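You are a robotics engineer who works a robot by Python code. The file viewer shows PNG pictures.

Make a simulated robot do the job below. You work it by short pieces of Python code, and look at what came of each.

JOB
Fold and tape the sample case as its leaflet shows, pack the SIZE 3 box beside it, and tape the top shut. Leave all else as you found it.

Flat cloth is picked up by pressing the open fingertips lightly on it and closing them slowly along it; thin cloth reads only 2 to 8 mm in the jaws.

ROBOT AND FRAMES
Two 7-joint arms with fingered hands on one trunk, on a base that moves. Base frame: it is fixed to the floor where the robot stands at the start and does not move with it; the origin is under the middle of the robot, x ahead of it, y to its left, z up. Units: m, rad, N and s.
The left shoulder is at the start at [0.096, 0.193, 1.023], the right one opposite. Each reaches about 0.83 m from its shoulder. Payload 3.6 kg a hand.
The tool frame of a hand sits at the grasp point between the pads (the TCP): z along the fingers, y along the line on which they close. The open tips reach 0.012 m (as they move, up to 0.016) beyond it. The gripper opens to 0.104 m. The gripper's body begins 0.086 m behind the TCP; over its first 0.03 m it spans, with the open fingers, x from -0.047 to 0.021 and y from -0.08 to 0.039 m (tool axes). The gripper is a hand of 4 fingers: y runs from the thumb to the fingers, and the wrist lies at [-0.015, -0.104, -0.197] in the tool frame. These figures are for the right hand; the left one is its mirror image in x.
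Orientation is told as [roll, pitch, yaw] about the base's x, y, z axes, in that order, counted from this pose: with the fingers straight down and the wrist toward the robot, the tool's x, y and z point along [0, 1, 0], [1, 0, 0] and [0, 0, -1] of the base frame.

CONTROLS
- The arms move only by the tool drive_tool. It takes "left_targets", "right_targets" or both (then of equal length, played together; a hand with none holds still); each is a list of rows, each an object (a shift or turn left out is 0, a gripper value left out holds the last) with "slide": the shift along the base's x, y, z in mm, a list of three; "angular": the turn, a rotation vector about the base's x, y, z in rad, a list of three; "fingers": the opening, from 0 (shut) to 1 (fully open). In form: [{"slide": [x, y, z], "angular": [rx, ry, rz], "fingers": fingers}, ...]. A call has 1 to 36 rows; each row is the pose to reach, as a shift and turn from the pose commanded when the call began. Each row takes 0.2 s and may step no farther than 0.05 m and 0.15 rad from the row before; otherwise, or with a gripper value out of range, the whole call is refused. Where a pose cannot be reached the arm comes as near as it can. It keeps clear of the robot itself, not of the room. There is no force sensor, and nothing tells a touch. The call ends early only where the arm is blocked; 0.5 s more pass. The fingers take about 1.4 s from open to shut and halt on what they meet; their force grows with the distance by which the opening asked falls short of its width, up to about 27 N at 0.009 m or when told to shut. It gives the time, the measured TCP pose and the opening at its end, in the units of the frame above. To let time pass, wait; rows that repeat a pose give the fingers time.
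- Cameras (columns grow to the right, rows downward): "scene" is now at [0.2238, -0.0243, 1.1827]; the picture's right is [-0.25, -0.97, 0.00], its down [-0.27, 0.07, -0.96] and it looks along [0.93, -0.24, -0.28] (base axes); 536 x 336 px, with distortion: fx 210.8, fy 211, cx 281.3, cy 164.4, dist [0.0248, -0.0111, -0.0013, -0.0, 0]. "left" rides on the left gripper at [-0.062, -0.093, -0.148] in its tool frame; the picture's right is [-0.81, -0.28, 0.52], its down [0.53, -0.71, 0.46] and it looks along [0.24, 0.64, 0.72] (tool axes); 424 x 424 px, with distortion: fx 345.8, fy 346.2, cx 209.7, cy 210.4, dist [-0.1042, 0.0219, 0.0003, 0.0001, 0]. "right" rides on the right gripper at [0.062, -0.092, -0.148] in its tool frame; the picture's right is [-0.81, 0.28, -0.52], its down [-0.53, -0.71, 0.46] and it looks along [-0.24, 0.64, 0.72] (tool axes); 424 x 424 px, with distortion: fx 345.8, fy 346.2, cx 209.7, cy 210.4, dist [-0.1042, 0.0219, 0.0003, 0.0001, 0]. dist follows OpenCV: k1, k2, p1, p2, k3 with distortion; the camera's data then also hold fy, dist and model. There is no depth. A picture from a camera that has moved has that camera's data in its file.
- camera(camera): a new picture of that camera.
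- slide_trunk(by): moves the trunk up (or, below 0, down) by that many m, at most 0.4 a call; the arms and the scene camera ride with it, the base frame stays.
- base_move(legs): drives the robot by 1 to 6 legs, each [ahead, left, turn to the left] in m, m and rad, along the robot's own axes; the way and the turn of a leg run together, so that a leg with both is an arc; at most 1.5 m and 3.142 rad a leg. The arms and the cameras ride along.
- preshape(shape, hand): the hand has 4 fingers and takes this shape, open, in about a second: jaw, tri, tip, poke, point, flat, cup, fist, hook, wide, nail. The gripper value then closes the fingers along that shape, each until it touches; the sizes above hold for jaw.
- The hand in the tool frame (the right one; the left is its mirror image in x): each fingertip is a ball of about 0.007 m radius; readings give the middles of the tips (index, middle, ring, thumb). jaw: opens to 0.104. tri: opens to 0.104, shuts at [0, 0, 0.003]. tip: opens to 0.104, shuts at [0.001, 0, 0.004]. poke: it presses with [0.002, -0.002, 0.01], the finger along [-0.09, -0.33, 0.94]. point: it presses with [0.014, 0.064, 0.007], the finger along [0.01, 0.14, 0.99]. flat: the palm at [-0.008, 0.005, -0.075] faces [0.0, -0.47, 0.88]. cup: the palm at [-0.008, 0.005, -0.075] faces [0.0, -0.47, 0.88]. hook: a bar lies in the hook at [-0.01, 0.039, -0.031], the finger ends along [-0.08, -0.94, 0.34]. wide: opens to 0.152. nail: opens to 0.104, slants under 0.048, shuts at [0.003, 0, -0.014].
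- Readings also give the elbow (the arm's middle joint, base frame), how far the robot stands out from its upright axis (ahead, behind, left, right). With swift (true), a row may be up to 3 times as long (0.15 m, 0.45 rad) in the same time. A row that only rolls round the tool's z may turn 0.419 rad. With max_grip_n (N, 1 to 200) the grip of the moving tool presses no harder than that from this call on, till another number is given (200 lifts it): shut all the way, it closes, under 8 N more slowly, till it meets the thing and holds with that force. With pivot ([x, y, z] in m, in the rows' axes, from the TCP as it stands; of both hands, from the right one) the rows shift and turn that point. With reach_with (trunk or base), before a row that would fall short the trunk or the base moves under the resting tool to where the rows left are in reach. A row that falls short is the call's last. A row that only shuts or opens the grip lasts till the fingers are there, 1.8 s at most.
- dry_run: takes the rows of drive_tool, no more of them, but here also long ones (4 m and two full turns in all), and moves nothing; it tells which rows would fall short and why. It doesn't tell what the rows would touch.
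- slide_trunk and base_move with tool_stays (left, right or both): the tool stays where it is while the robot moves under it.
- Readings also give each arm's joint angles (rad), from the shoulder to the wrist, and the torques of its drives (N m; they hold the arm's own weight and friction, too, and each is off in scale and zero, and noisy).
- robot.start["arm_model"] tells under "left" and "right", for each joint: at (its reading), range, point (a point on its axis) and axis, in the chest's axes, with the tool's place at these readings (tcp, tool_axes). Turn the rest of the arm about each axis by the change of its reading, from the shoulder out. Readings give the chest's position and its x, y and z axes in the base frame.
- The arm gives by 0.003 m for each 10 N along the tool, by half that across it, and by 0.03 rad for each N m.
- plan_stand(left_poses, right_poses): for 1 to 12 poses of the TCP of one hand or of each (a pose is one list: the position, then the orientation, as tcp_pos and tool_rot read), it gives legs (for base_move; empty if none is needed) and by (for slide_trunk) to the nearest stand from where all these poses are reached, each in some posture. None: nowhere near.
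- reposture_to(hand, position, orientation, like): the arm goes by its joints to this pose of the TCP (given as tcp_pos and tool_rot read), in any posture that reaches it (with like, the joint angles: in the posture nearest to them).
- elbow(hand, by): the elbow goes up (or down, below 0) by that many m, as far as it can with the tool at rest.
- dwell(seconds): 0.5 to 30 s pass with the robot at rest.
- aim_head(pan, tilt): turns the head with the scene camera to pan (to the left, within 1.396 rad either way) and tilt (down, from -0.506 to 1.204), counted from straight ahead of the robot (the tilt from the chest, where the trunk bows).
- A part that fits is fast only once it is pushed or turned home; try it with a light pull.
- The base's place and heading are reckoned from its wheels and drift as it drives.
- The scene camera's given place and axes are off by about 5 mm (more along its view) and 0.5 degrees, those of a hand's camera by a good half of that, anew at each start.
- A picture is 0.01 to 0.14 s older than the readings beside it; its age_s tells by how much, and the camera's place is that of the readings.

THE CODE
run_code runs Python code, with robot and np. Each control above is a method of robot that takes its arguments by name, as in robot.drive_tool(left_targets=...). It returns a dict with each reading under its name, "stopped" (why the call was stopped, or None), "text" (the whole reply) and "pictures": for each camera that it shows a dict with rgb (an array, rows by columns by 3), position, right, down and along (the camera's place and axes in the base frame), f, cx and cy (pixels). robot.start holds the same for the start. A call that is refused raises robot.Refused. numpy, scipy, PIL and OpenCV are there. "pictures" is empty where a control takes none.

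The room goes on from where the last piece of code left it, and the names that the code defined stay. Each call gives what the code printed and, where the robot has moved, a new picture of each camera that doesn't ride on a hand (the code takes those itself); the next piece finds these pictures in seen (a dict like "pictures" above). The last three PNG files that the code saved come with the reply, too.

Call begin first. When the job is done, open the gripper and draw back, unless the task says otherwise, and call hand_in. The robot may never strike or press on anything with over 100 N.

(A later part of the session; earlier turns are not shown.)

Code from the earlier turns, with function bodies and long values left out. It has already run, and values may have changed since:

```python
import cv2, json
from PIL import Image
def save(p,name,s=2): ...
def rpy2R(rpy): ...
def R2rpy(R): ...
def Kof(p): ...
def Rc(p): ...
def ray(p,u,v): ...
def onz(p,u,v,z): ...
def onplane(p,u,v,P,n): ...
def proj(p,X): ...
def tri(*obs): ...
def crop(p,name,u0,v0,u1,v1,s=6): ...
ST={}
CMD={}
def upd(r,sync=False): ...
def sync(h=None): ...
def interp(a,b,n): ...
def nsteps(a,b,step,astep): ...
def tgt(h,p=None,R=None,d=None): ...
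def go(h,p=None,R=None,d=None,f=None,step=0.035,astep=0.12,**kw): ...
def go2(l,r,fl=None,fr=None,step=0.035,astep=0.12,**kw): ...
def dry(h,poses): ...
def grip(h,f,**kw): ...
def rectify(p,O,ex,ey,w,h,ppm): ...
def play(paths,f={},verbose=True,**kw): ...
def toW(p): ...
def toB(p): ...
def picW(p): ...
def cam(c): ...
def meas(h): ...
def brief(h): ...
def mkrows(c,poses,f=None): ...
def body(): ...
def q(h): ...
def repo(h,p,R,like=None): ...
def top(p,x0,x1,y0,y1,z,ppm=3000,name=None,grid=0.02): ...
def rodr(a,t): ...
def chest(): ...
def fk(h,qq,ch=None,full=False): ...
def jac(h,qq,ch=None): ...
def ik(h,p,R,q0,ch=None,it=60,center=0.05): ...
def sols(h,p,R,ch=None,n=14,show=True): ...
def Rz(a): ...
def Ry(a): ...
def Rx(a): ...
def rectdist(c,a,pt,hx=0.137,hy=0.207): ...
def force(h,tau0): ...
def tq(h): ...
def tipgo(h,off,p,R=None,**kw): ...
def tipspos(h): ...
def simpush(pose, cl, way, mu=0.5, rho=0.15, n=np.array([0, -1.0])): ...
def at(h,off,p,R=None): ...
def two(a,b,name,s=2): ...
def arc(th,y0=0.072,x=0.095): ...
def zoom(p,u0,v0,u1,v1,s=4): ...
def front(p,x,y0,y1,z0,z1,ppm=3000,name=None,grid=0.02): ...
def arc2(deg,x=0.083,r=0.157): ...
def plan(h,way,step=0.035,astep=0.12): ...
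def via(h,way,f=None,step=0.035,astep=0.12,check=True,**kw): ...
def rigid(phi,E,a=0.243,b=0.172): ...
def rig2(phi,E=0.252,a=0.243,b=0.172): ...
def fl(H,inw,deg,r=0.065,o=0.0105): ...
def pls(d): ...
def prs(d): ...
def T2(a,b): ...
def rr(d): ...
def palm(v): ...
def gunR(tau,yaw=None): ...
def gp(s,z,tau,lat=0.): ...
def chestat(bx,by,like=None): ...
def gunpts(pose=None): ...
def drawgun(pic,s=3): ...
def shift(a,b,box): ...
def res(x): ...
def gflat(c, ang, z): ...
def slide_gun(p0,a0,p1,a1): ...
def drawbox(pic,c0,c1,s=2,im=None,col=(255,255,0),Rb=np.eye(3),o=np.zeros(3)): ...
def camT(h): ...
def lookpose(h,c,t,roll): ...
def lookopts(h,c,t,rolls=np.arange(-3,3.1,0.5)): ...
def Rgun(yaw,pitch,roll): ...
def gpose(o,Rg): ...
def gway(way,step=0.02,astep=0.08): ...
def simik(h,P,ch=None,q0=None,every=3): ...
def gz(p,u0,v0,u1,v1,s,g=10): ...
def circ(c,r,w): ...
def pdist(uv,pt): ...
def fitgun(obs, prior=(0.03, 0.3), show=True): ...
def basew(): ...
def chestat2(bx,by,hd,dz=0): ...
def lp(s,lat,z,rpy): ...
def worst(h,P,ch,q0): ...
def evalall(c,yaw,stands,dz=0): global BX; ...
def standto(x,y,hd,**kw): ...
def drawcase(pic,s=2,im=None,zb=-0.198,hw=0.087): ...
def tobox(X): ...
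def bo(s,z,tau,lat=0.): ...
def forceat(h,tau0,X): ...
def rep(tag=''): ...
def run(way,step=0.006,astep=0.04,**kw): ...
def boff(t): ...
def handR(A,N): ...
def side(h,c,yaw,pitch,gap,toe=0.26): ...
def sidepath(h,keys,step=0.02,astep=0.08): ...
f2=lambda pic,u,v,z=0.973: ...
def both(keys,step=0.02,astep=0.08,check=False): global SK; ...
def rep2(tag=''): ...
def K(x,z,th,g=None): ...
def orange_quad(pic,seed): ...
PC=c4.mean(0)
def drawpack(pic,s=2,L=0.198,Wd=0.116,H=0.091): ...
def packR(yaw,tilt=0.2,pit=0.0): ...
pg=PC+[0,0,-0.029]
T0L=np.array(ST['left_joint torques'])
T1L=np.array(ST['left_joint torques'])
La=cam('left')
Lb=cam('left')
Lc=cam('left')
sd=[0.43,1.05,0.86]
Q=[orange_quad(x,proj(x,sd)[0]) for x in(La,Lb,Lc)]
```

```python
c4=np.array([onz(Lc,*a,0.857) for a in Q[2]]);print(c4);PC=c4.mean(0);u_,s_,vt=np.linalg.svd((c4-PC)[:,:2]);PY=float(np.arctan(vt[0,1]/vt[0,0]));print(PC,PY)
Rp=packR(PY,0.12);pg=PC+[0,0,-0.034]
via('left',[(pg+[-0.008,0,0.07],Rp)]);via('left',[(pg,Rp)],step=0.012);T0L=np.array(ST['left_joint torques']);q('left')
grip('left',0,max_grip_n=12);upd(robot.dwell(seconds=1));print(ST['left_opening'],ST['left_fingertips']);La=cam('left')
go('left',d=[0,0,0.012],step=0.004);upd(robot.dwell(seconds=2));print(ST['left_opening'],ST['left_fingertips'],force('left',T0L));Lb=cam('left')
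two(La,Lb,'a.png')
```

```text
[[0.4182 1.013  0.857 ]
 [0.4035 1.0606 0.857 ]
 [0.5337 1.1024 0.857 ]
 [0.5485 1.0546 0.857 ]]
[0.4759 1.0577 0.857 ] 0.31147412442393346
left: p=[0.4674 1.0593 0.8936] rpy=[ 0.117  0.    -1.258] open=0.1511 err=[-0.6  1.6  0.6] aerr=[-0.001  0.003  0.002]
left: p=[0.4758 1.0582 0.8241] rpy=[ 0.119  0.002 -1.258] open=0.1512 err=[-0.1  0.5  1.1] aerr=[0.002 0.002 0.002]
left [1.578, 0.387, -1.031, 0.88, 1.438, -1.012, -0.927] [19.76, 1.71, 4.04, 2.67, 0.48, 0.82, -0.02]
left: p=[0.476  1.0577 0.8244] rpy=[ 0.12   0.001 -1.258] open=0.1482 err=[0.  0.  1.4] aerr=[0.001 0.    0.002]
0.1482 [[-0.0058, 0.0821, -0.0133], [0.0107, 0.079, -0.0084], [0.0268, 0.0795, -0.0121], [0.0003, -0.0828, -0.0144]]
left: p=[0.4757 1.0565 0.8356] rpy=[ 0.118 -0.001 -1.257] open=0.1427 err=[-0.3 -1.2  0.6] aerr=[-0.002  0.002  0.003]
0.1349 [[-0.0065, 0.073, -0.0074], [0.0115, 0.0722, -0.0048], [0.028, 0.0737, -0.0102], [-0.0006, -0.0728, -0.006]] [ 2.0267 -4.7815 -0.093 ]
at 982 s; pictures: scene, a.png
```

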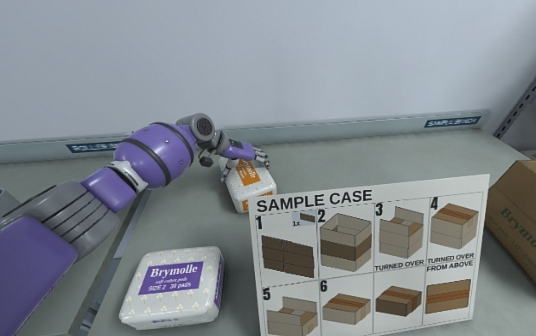

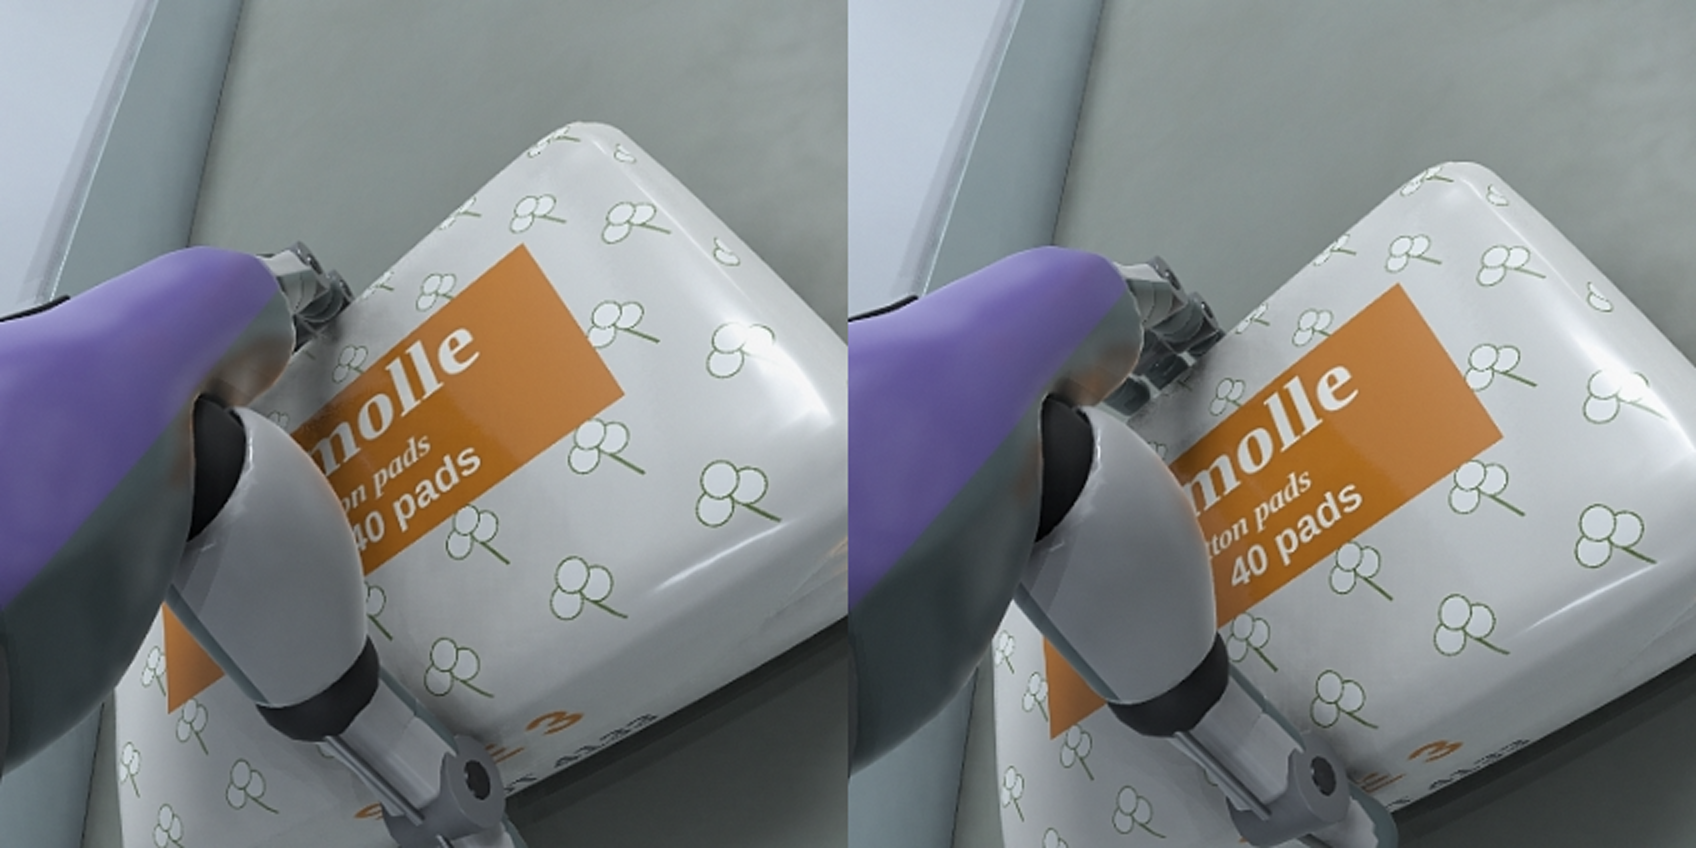

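```python
def lab(pic):
    qq=orange_quad(pic,(240,200));return qq[np.argsort(-qq[:,0])[:2]].ravel()
print(lab(La),lab(Lb))
grip('left',0,max_grip_n=200);upd(robot.dwell(seconds=1.5));print(ST['left_opening'],ST['left_fingertips'],lab(cam('left')))
T1L=np.array(ST['left_joint torques'])
for i in range(3):
    go('left',d=[0,0,0.002],verbose=False);upd(robot.dwell(seconds=0.5));Lb=cam('left');print(meas('left')[0][2].round(4),ST['left_opening'],np.array(ST['left_fingertips'])[:,1],lab(Lb),force('left',T1L).round(1))
save(Lb,'a.png')
```

```text
[311.125 196.625 260.875 122.125] [325.875 218.625 275.125 142.125]
left: p=[0.4762 1.0573 0.8378] rpy=[ 0.121 -0.005 -1.257] open=0.134 err=[ 0.2 -0.3  2.8] aerr=[-0.004 -0.002  0.003]
0.133 [[-0.0057, 0.0722, -0.007], [0.0107, 0.072, -0.0041], [0.0271, 0.0719, -0.0077], [-0.0008, -0.0709, -0.006]] [327.125 218.875 275.625 142.875]
0.838 0.1319 [ 0.0715  0.071   0.0702 -0.0715] [328.875 220.875 276.625 144.375] [-0.5  0.2 -3.7]
0.8382 0.1294 [ 0.0698  0.0699  0.0685 -0.0722] [330.875 223.625 278.375 146.875] [-0.6  2.  -4.7]
0.8387 0.1294 [ 0.0698  0.069   0.07   -0.0721] [333.125 223.125 279.375 147.125] [-1.4  2.5 -8.7]
at 988 s; pictures: scene, a.png
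```

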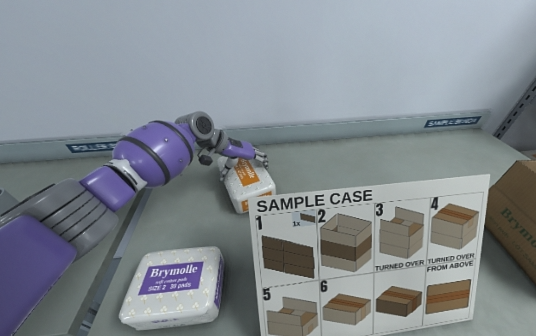

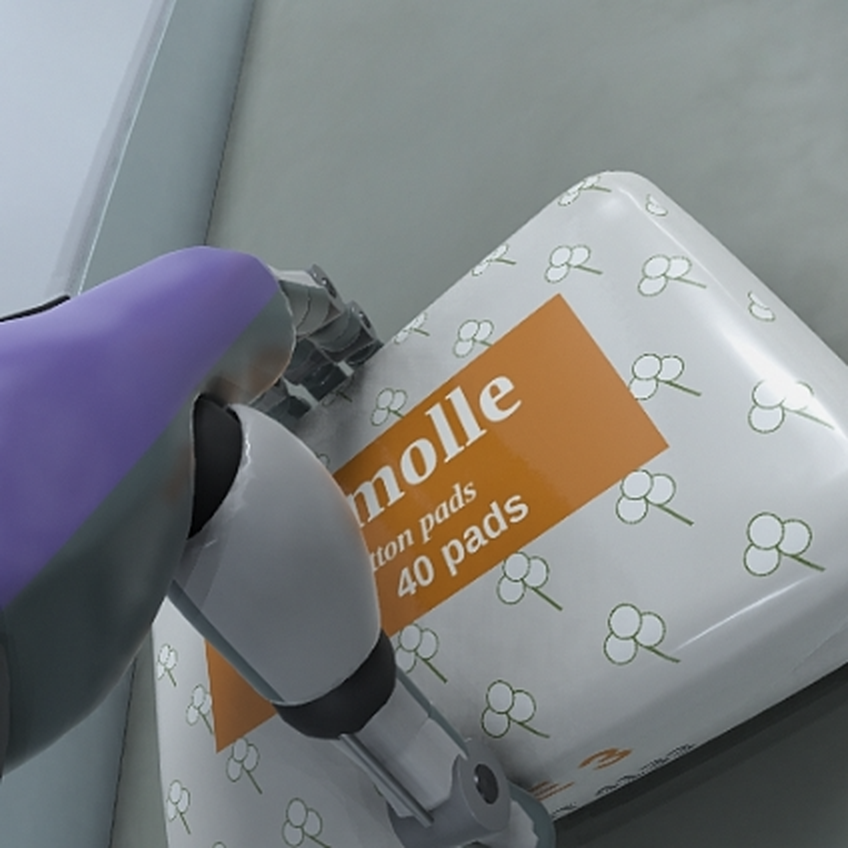

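```python
for i in range(4):
    go('left',d=[0,0,0.003],verbose=False);upd(robot.dwell(seconds=0.5));Lb=cam('left');print(meas('left')[0][2].round(4),ST['left_opening'],np.array(ST['left_fingertips'])[:,1],lab(Lb),force('left',T1L).round(1))
    if ST['left_opening']<0.122: break
save(Lb,'a.png');Image.fromarray(zoom(cam('scene'),180,100,320,240,6)).save('b.png')
```

```text
0.8428 0.1295 [ 0.0698  0.0703  0.07   -0.0721] [330.375 220.625 276.375 144.625] [-1.1  2.7 -8.5]
0.8473 0.1294 [ 0.0698  0.0703  0.07   -0.0721] [329.625 223.375 276.875 146.125] [-1.2  2.5 -8.3]
0.8501 0.1295 [ 0.0698  0.0703  0.0687 -0.0721] [329.875 223.375 277.625 145.875] [-1.3  2.8 -8. ]
0.8528 0.1294 [ 0.0698  0.0703  0.0687 -0.0723] [330.875 220.125 276.625 144.375] [-1.3  1.9 -8.9]
at 992 s; pictures: scene, a.png, b.png
```

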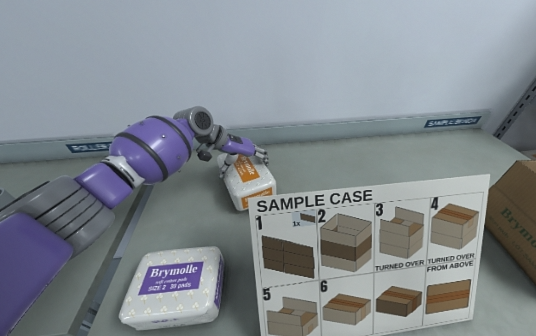

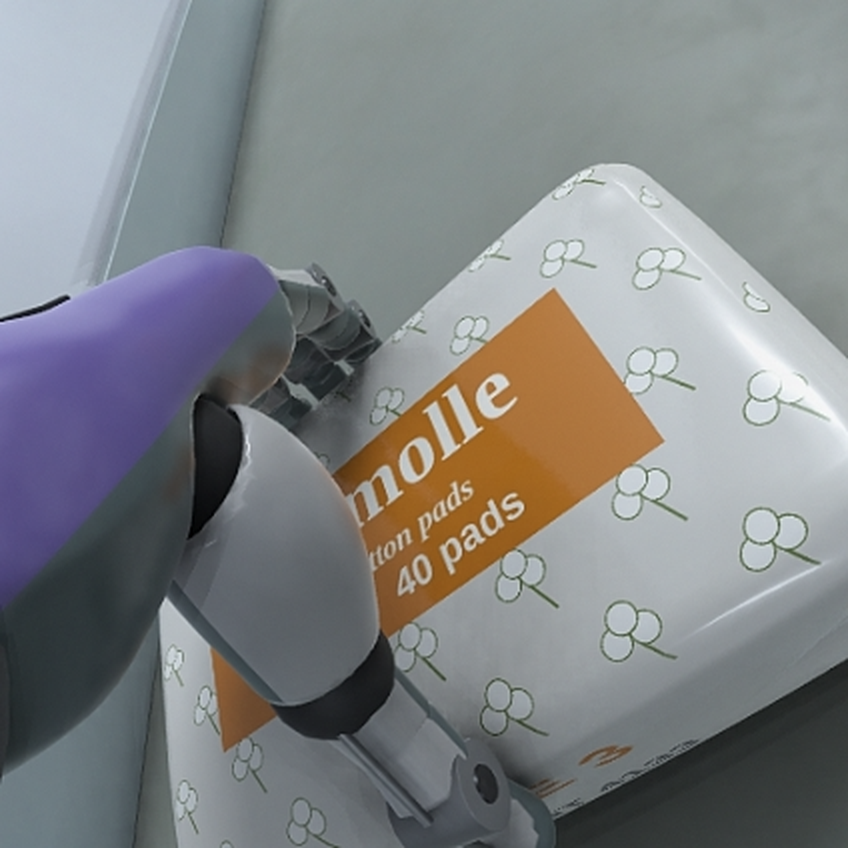

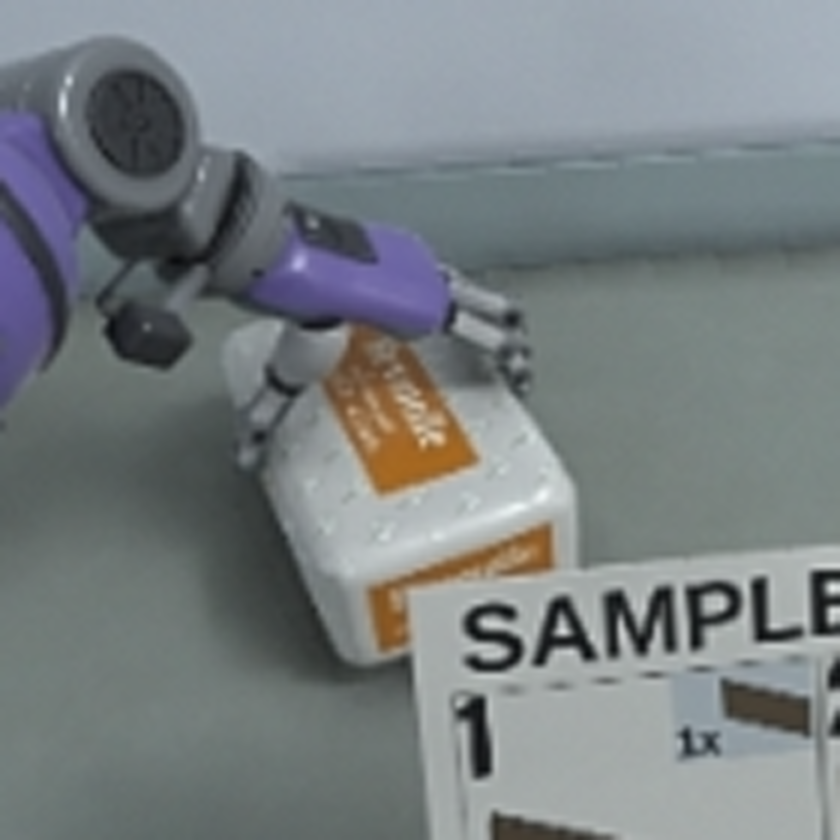

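```python
for i in range(4):
    upd(robot.dwell(seconds=5));Lb=cam('left');print(meas('left')[0][2].round(4),ST['left_opening'],np.array(ST['left_fingertips'])[:,1:].ravel(),lab(Lb),force('left',T1L).round(1))
    if ST['left_opening']<0.122: break
save(Lb,'a.png')
```

```text
0.8528 0.129 [ 0.0698 -0.0057  0.0703 -0.0029  0.0686 -0.0041 -0.0721 -0.0044] [329.875 220.625 275.875 144.375] [-1.4  2.4 -8.4]
0.8528 0.1289 [ 0.0698 -0.0057  0.0703 -0.0029  0.0686 -0.0041 -0.0721 -0.0044] [329.625 221.375 275.875 144.875] [-1.3  2.3 -8.6]
0.8528 0.1289 [ 0.0698 -0.0057  0.0703 -0.0029  0.0686 -0.0041 -0.0721 -0.0044] [329.375 221.625 275.875 144.875] [-1.2  2.1 -8.6]
0.8528 0.1289 [ 0.0708 -0.0064  0.0703 -0.0029  0.069  -0.0042 -0.0707 -0.0054] [328.875 222.375 275.875 145.125] [-1.4  2.5 -8.4]
at 1012 s; pictures: scene, a.png
```

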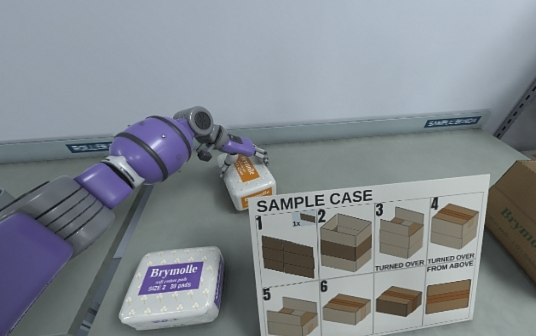

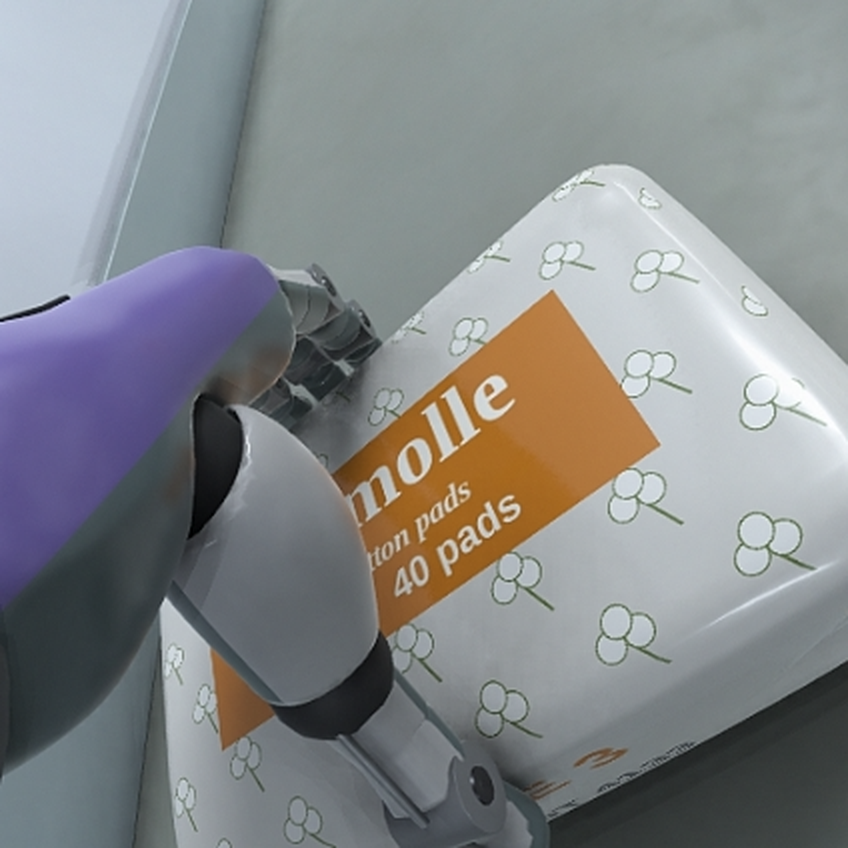

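```python
go('left',d=[0,0,-0.006],step=0.003,verbose=False)
def packpose(pic):
    # label corners (near end) in the tool frame, assuming the label plane
    p,R=meas('left');qq=lab(pic).reshape(2,2);a,b=[ray(pic,*x)[1] for x in qq];return qq.ravel(),round(float(0.0498/np.linalg.norm(a-b)),4)
for i in range(6):
    upd(robot.dwell(seconds=10));Lb=cam('left');print(meas('left')[0][2].round(4),ST['left_opening'],np.array(ST['left_fingertips'])[:,1].ravel(),packpose(Lb),force('left',T1L).round(1))
    if ST['left_opening']<0.127: break
save(Lb,'a.png')
```

```text
0.8479 0.129 [ 0.0708  0.0703  0.0683 -0.0714] (array([329.125, 220.875, 275.625, 144.375]), 0.192) [-1.2  2.  -8.8]
0.8479 0.1292 [ 0.0708  0.0703  0.0685 -0.0714] (array([329.125, 221.125, 275.625, 144.375]), 0.1915) [-1.3  2.2 -8.8]
0.8546 0.1162 [ 0.0661  0.0655  0.0632 -0.068 ] (array([349.875, 239.125, 289.375, 160.125]), 0.1828) [-1.3  5.7  3. ]
at 1043 s; pictures: scene, a.png
```

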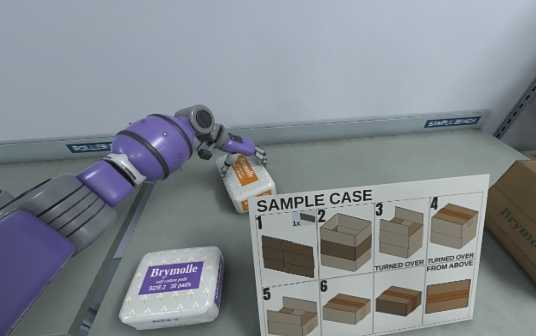

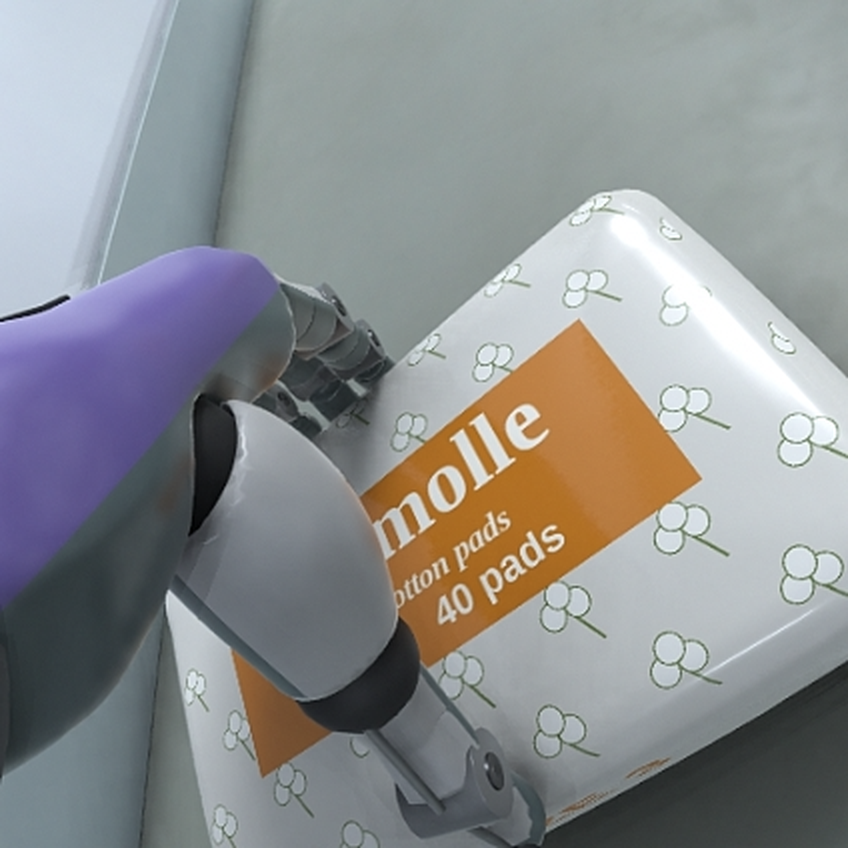

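```python
grip('left',1.0,verbose=False);go('left',d=[-0.03,0.06,0.10],verbose=False)
Lc=cam('left');S1=cam('scene')
c4=np.array([onz(Lc,*a,0.857) for a in orange_quad(Lc,proj(Lc,[0.46,1.05,0.857])[0])]);print(c4)
top(S1,0.0,0.75,0.8,1.6,0.85,1300,'a.png',grid=0.05);save(Lc,'b.png')
```

```text
[[0.42   1.0113 0.857 ]
 [0.4035 1.0585 0.857 ]
 [0.533  1.1046 0.857 ]
 [0.5488 1.057  0.857 ]]
at 1045 s; pictures: scene, a.png, b.png
```

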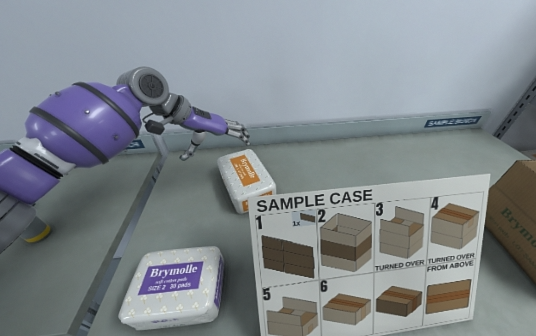

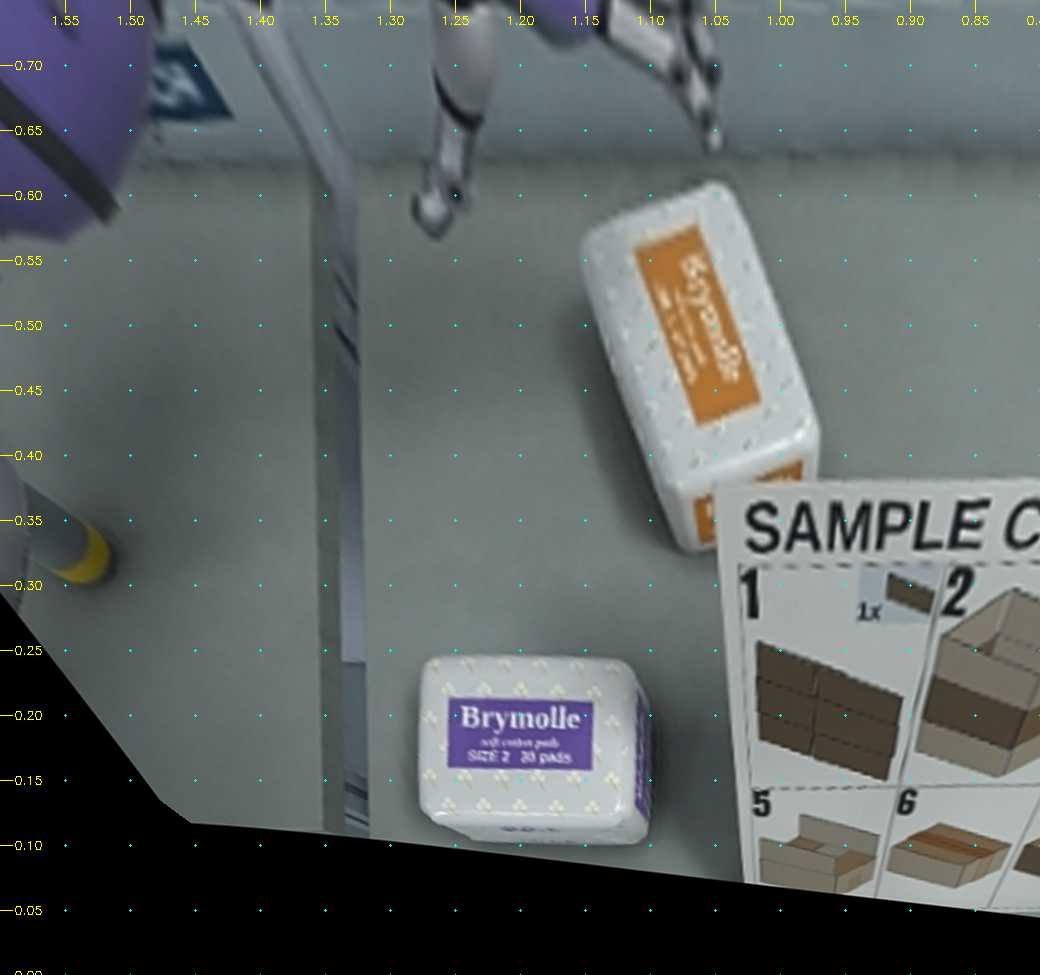

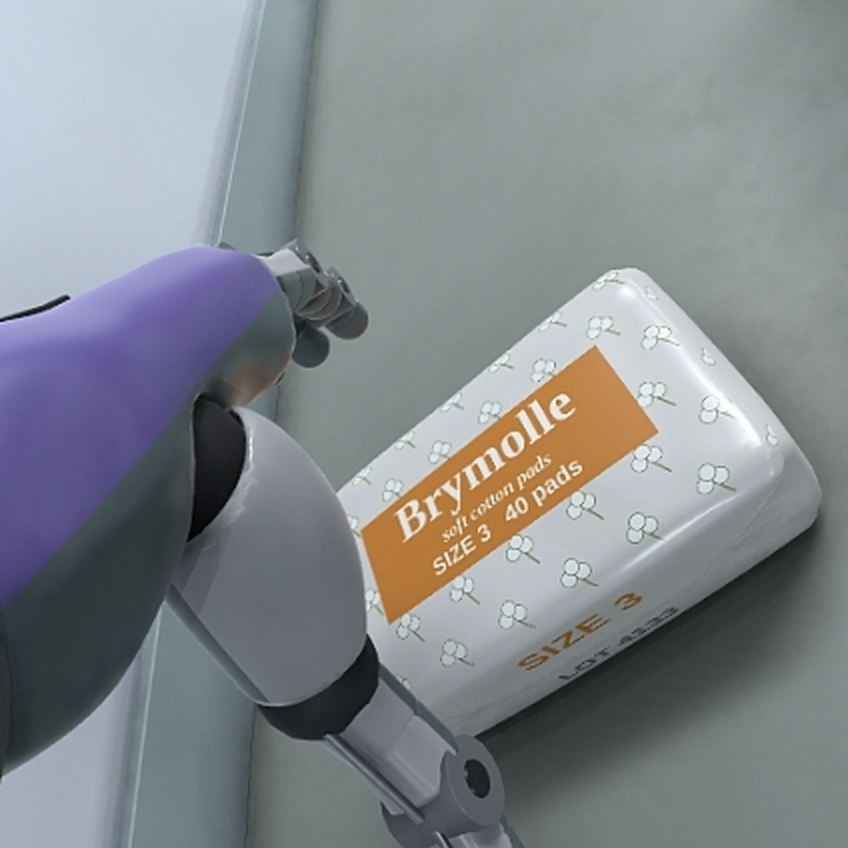

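```python
PC=c4.mean(0);u_,s_,vt=np.linalg.svd((c4-PC)[:,:2]);PY=float(np.arctan(vt[0,1]/vt[0,0]));print(PC,PY)
Rp=packR(PY,0.12);pg=PC+[0,0,-0.021]
via('left',[(pg+[-0.006,0,0.055],Rp)],verbose=False);via('left',[(pg,Rp)],step=0.012,verbose=False)
grip('left',0,max_grip_n=10,verbose=False);upd(robot.dwell(seconds=1));print(ST['left_opening'])
ok=via('left',[([0.44,1.15,pg[2]+0.002],packR(0.12,0.12)),([0.39,1.19,pg[2]+0.002],packR(-0.06,0.12))],step=0.012,astep=0.04);print(ST['left_opening'])
grip('left',1.0,verbose=False);go('left',d=[-0.0,0.0,0.06],verbose=False);go('left',d=[-0.03,0.05,0.05]);q('left');body()
Lc=cam('left');S1=cam('scene')
top(S1,0.0,0.75,0.8,1.6,0.85,1300,'a.png',grid=0.05);save(Lc,'b.png')
```

```text
[0.4763 1.0578 0.857 ] 0.343382504664793
0.1344
left: p=[0.3898 1.1912 0.8406] rpy=[ 0.12   0.003 -1.634] open=0.132 err=[-0.2  1.2  2.6] aerr=[ 0.003 -0.    -0.003]
0.132
left: p=[0.36   1.2401 0.9496] rpy=[ 0.12   0.001 -1.634] open=0.1519 err=[-0.   0.1  1.6] aerr=[ 0.001 -0.    -0.003]
left [1.504, 0.998, -0.824, 1.457, 1.806, -1.45, -1.213] [14.79, 8.83, 5.69, 1.22, 0.57, 0.58, -0.07]
base [-0.1978  1.0223] -0.119 chest [-0.1484  1.0177  1.1811] bow 0.49 travel [-0.405, 0.131] elbows [0.0898 1.4356 1.0912] [-0.3188  0.7353  0.9209]
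at 1057 s; pictures: scene, a.png, b.png
```

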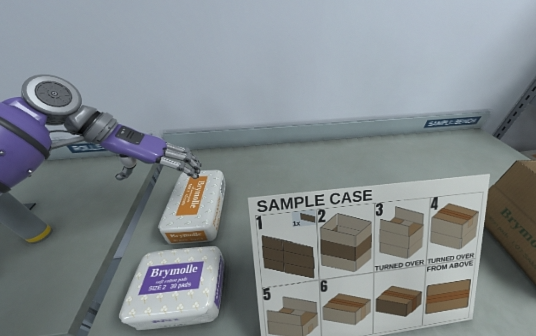

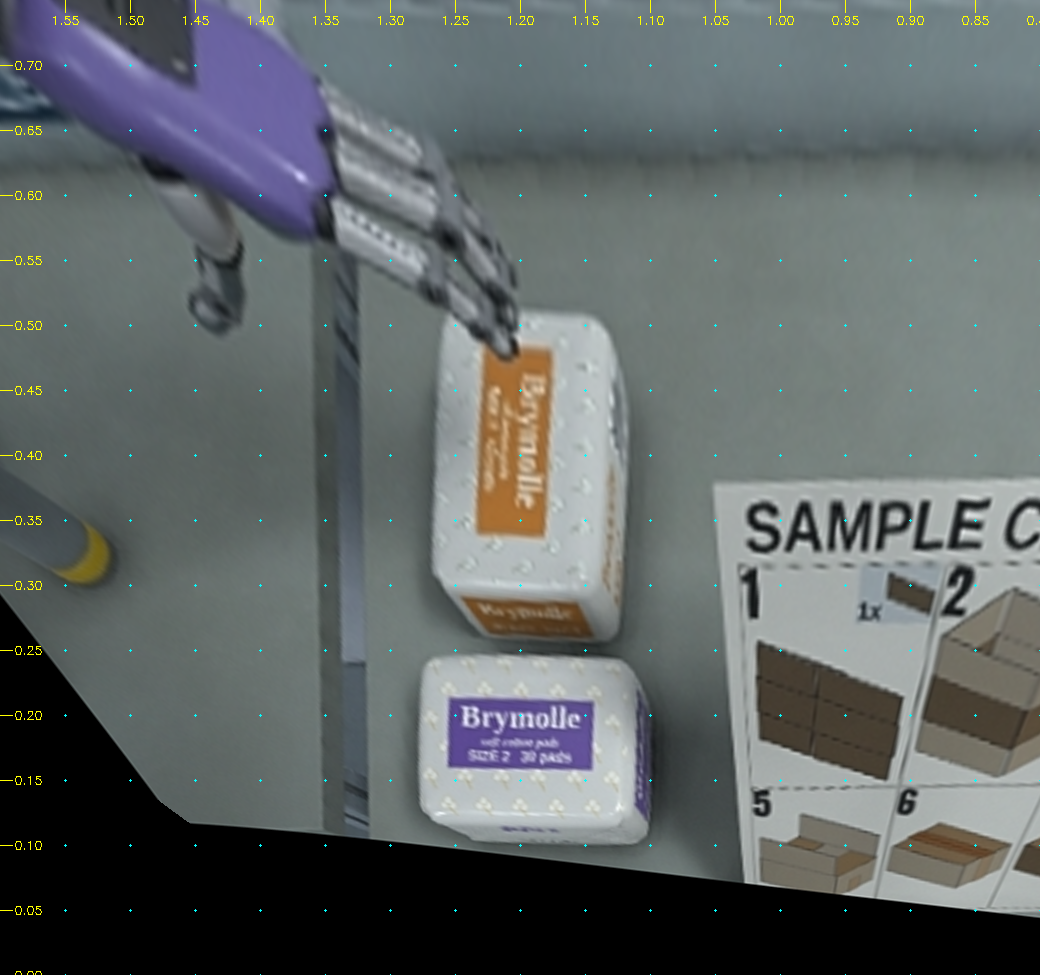

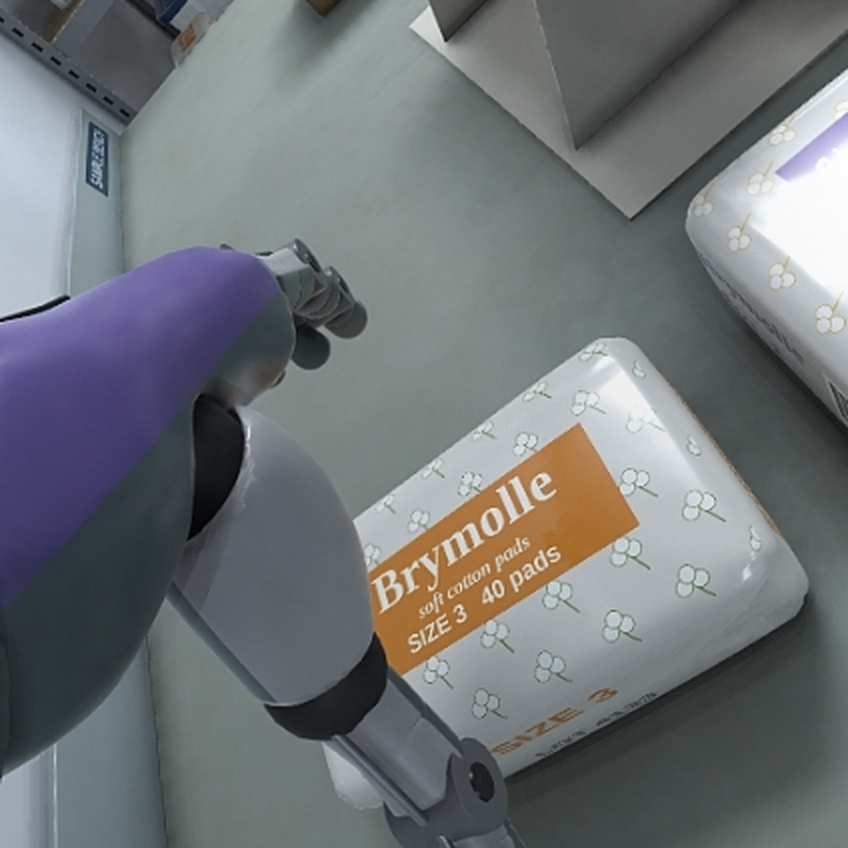

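```python
via('left',[(np.array([0.33,1.22,1.12]),rpy2R([0,0,-1.2]))])
r=upd(robot.base_move(legs=[[-0.25,0.0,0.0],[0,0,0.119]]),True);body()
upd(robot.preshape(shape='flat',hand='left'),True)
bw,_=basew();Cc=np.array([bw[0]+0.54,bw[1],1.08])
pl,Rl=side('left',Cc,0,1.3,-0.03,0.0);simik('left',plan('left',[(pl,Rl)]),every=5);via('left',[(pl,Rl)]);q('left')
standto(-0.50,0.335,0.0);print(brief('left'),brief('right'))
```

```text
left: p=[0.3321 1.2205 1.1199] rpy=[ 0.     0.005 -1.196] open=0.1519 err=[ 2.1  0.5 -0.1] aerr=[0.005 0.002 0.004]
base [-0.4426  1.0516] 0.006 chest [-0.3914  1.0524  1.1829] bow 0.48 travel [-0.407, 0.13] elbows [-0.1977  1.5022  1.1563] [-0.5222  0.7508  0.9224]
0 [ 1.98  1.07 -1.    1.63  1.86 -1.51 -0.34] 0.0 0.5 el [-0.2   1.51  1.18] wr [0.03 1.4  1.32]
5 [ 2.06  0.98 -1.1   1.66  1.8  -1.45  0.36] 0.0 0.56 el [-0.18  1.49  1.19] wr [0.03 1.35 1.32]
10 [ 2.12  0.9  -1.18  1.7   1.76 -1.42  1.07] 0.0 0.58 el [-0.16  1.47  1.2 ] wr [0.04 1.3  1.32]
15 [ 2.18  0.8  -1.25  1.73  1.73 -1.42  1.79] 0.0 0.59 el [-0.14  1.45  1.21] wr [0.03 1.25 1.32]
20 [ 2.24  0.66 -1.31  1.74  1.74 -1.4   2.52] 0.0 0.49 el [-0.12  1.42  1.23] wr [0.02 1.19 1.33]
21 [ 2.27  0.63 -1.35  1.73  1.76 -1.38  2.65] 0.0001 0.35 el [-0.11  1.41  1.24] wr [0.02 1.17 1.33]
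left: p=[0.0855 1.0462 1.1575] rpy=[-0.533  1.011  1.101] open=0.0 err=[-1.5 -0.4 -0.2] aerr=[ 0.006 -0.002 -0.005]
left [2.046, 0.555, -1.038, 1.733, 1.585, -1.59, 2.679] [17.76, 1.76, 5.74, -0.1, -0.04, 0.63, -0.29]
None []
base [-0.4972  0.3543] 0.005 chest [-0.4456  0.3547  1.183 ] bow 0.48 travel [-0.407, 0.129] elbows [-0.1515  0.6943  1.1878] [-0.5762  0.0534  0.9218]
left: p=[0.0326 0.349  1.156 ] rpy=[-0.534  1.016  1.101] open=0.0 err=[0. 0. 0.] aerr=[0. 0. 0.] right: p=[-0.385   0.0594  0.5193] rpy=[ 0.499  1.027 -1.143] open=0.0 err=[0. 0. 0.] aerr=[0. 0. 0.]
at 1074 s; pictures: scene
```

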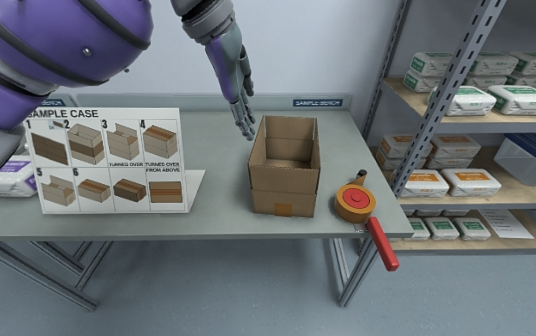

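```python
bw,_=basew();Cc=np.array([bw[0]+0.54,bw[1],1.08])
pr,Rr=side('right',Cc,0,1.3,-0.03,0.0)
way=[(np.array([-0.28,-0.02,0.64]),CMD['right'][1]),(np.array([-0.14,-0.03,0.98]),Rr),(pr+[-0.04,-0.15,0],Rr),(pr+[0,-0.02,0],Rr)]
simik('right',plan('right',way),every=6);via('right',way);q('right')
standto(-0.37,0.335,0.0);upd(robot.aim_head(pan=0,tilt=0.8))
L1=cam('left');R1=cam('right');two(L1,R1,'a.png')
```

```text
0 [-0.18  0.36  0.34  1.27  1.32 -0.96  0.54] 0.0 0.76 el [-0.58  0.04  0.93] wr [-0.43 -0.08  0.71]
6 [-0.21  0.61  0.47  1.6   1.35 -1.2   0.94] 0.0 0.81 el [-0.56 -0.03  0.97] wr [-0.33 -0.15  0.85]
12 [-0.34  0.91  0.77  1.95  1.58 -1.39  1.38] 0.0 0.56 el [-0.54 -0.1   1.04] wr [-0.25 -0.15  1.03]
18 [-0.32  1.3   1.01  2.03  1.85 -1.46  1.78] 0.0 0.48 el [-0.46 -0.15  1.12] wr [-0.18 -0.11  1.19]
24 [-0.25  1.88  1.01  2.01  2.06 -1.22  2.2 ] 0.0 0.5 el [-0.33 -0.13  1.25] wr [-0.1   0.04  1.3 ]
30 [-0.46  2.45  1.24  1.76  2.08 -1.06  2.5 ] 0.0001 0.11 el [-0.21 -0.01  1.32] wr [-0.03  0.21  1.33]
right: p=[0.0332 0.3403 1.1556] rpy=[ 0.533  1.014 -1.107] open=0.0 err=[ 1.5  0.7 -1.5] aerr=[-0.003 -0.001 -0.001]
right [-0.319, 2.508, 1.037, 1.761, 2.22, -0.951, 2.421] [13.08, 2.22, 5.84, -3.42, -0.35, 0.61, 0.0]
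None []
base [-0.368   0.3344] 0.013 chest [-0.3202  0.3352  1.1812] bow 0.48 travel [-0.406, 0.13] elbows [-0.0275  0.6709  1.1875] [-0.1011 -0.0193  1.3511]
at 1084 s; pictures: scene, a.png
```

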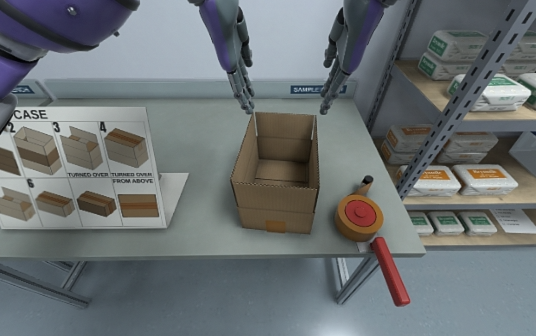

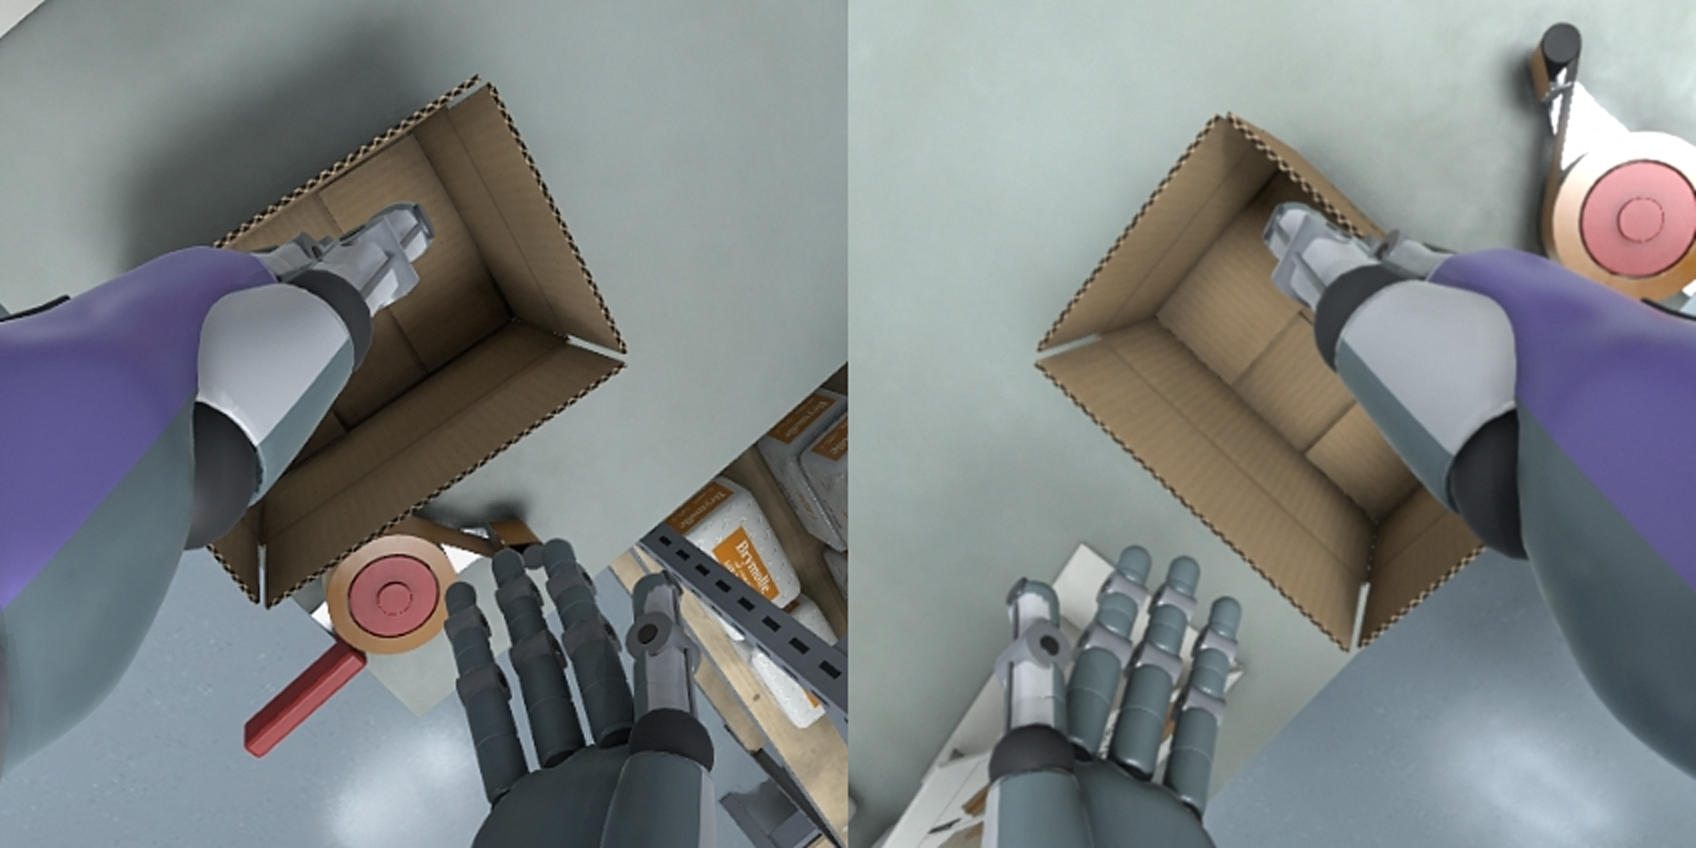

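```python
def casefit(L1,R1,Lpts,Rpts,z=0.971):
    f=lambda pic,uv:onz(pic,uv[0]/2-.25,uv[1]/2-.25,z)
    Lf,Lrf,Lrn=[f(L1,x) for x in Lpts];Rf,Rlf,Rln=[f(R1,x) for x in Rpts]
    print(np.array([Lf,Rlf,Lrf,Rf,Lrn,Rln]))
    c=((Lf+Rlf)/2+(Lrf+Rf)/2+Lrn+Rln)/4;d=(Lrf-Lrn)+(Rlf-Rln);return c,float(np.arctan2(d[1],d[0]))
CC,YW=casefit(L1,R1,[(477,77),(625,364),(268,606)],[(381,116),(188,364),(499,650)]);print(CC,YW)
go('right',d=[-0.02,-0.16,0.0]);
p,R_=CMD['right'];repo('right',p,R_,like=[1.9,0.9,-1.0,1.9,1.6,-1.5,2.5]);q('right');body()
```

```text
[[0.3061 0.4126 0.971 ]
 [0.3034 0.4191 0.971 ]
 [0.2902 0.2415 0.971 ]
 [0.2869 0.2466 0.971 ]
 [0.0503 0.2629 0.971 ]
 [0.0612 0.4379 0.971 ]]
[0.1762 0.3402 0.971 ] -0.08310080276626816
right: p=[0.1367 0.158  1.1552] rpy=[ 0.539  1.016 -1.101] open=0.0 err=[ 1.  -3.7  0.1] aerr=[ 0.004  0.    -0.001]
None right: p=[0.1352 0.162  1.155 ] rpy=[ 0.53   1.013 -1.106] open=0.0 err=[-0.5  0.3 -0.1] aerr=[-0.001  0.003  0.002]
right [1.953, 1.044, -0.923, 1.808, 1.787, -1.639, 2.33] [12.39, 0.89, 6.67, -0.38, -0.16, 0.56, -0.04]
base [-0.3678  0.3343] 0.013 chest [-0.3195  0.3358  1.1836] bow 0.48 travel [-0.406, 0.13] elbows [-0.0304  0.6756  1.1884] [-0.1215 -0.11    1.1745]
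at 1090 s; pictures: scene
```

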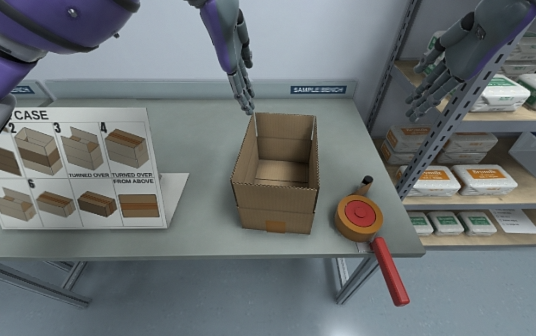

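```python
TOE=0.0
def KC(z,lat,pit=1.4,s=0.0): return (np.array([CC[0]+s*np.cos(YW),CC[1]+s*np.sin(YW),z]),YW,pit,lat-0.092)
SK=KC(1.04,0.058)
P={h:plan(h,[side(h,*SK,TOE)]) for h in('left','right')}
for h in P: print(dry(h,P[h])[:30])
play(P);q('left');q('right')
both([KC(0.95,0.058)],step=0.015);T0={h:np.array(ST[h+'_joint torques']) for h in('left','right')}
both([KC(0.95,0.075),KC(0.948,0.105)]);rep2()
both([KC(0.933,0.13)]);rep2();S1=cam('scene');upd(robot.dwell(seconds=1))
both([KC(0.95,0.11),KC(1.0,0.07),KC(1.06,0.07)],step=0.02)
S2=cam('scene');Image.fromarray(np.hstack([zoom(x,180,70,390,260,4) for x in(S1,S2)])).save('a.png');two(cam('left'),cam('right'),'b.png')
```

```text
every row is in reach
left fin
every row is in reach
right fi
left: p=[0.1718 0.3321 1.118 ] rpy=[-0.354  1.056  1.182] open=0.0 err=[-1.   0.6 -0.4] aerr=[-0.001 -0.001  0.005]
right: p=[0.1734 0.3497 1.1165] rpy=[ 0.341  1.051 -1.354] open=0.0 err=[-0.3  0.  -1.3] aerr=[-0.005  0.004  0.   ]
left [1.984, 0.525, -1.061, 1.59, 1.634, -1.592, 2.512] [18.8, 1.96, 5.88, 0.11, 0.13, 0.61, -0.29]
right [2.011, 0.545, -1.107, 1.674, 1.583, -1.552, 2.747] [15.08, 0.57, 6.6, 0.09, -0.15, 0.41, -0.05]
 [array([ 2.5, -6.7, -2.1]), array([0.2, 5.4, 1.2])] tip lat [array([101.2,  97.2,  98.2, 104.1]), array([-101.7,  -97.3,  -97.2, -102.1])]
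 [array([ 2.4, -7.5,  2.7]), array([-0.1,  7.4,  5.9])] tip lat [array([126.1, 127.2, 130. , 128.8]), array([-125.1, -124.1, -119. , -125.7])]
at 1101 s; pictures: scene, a.png, b.png
```

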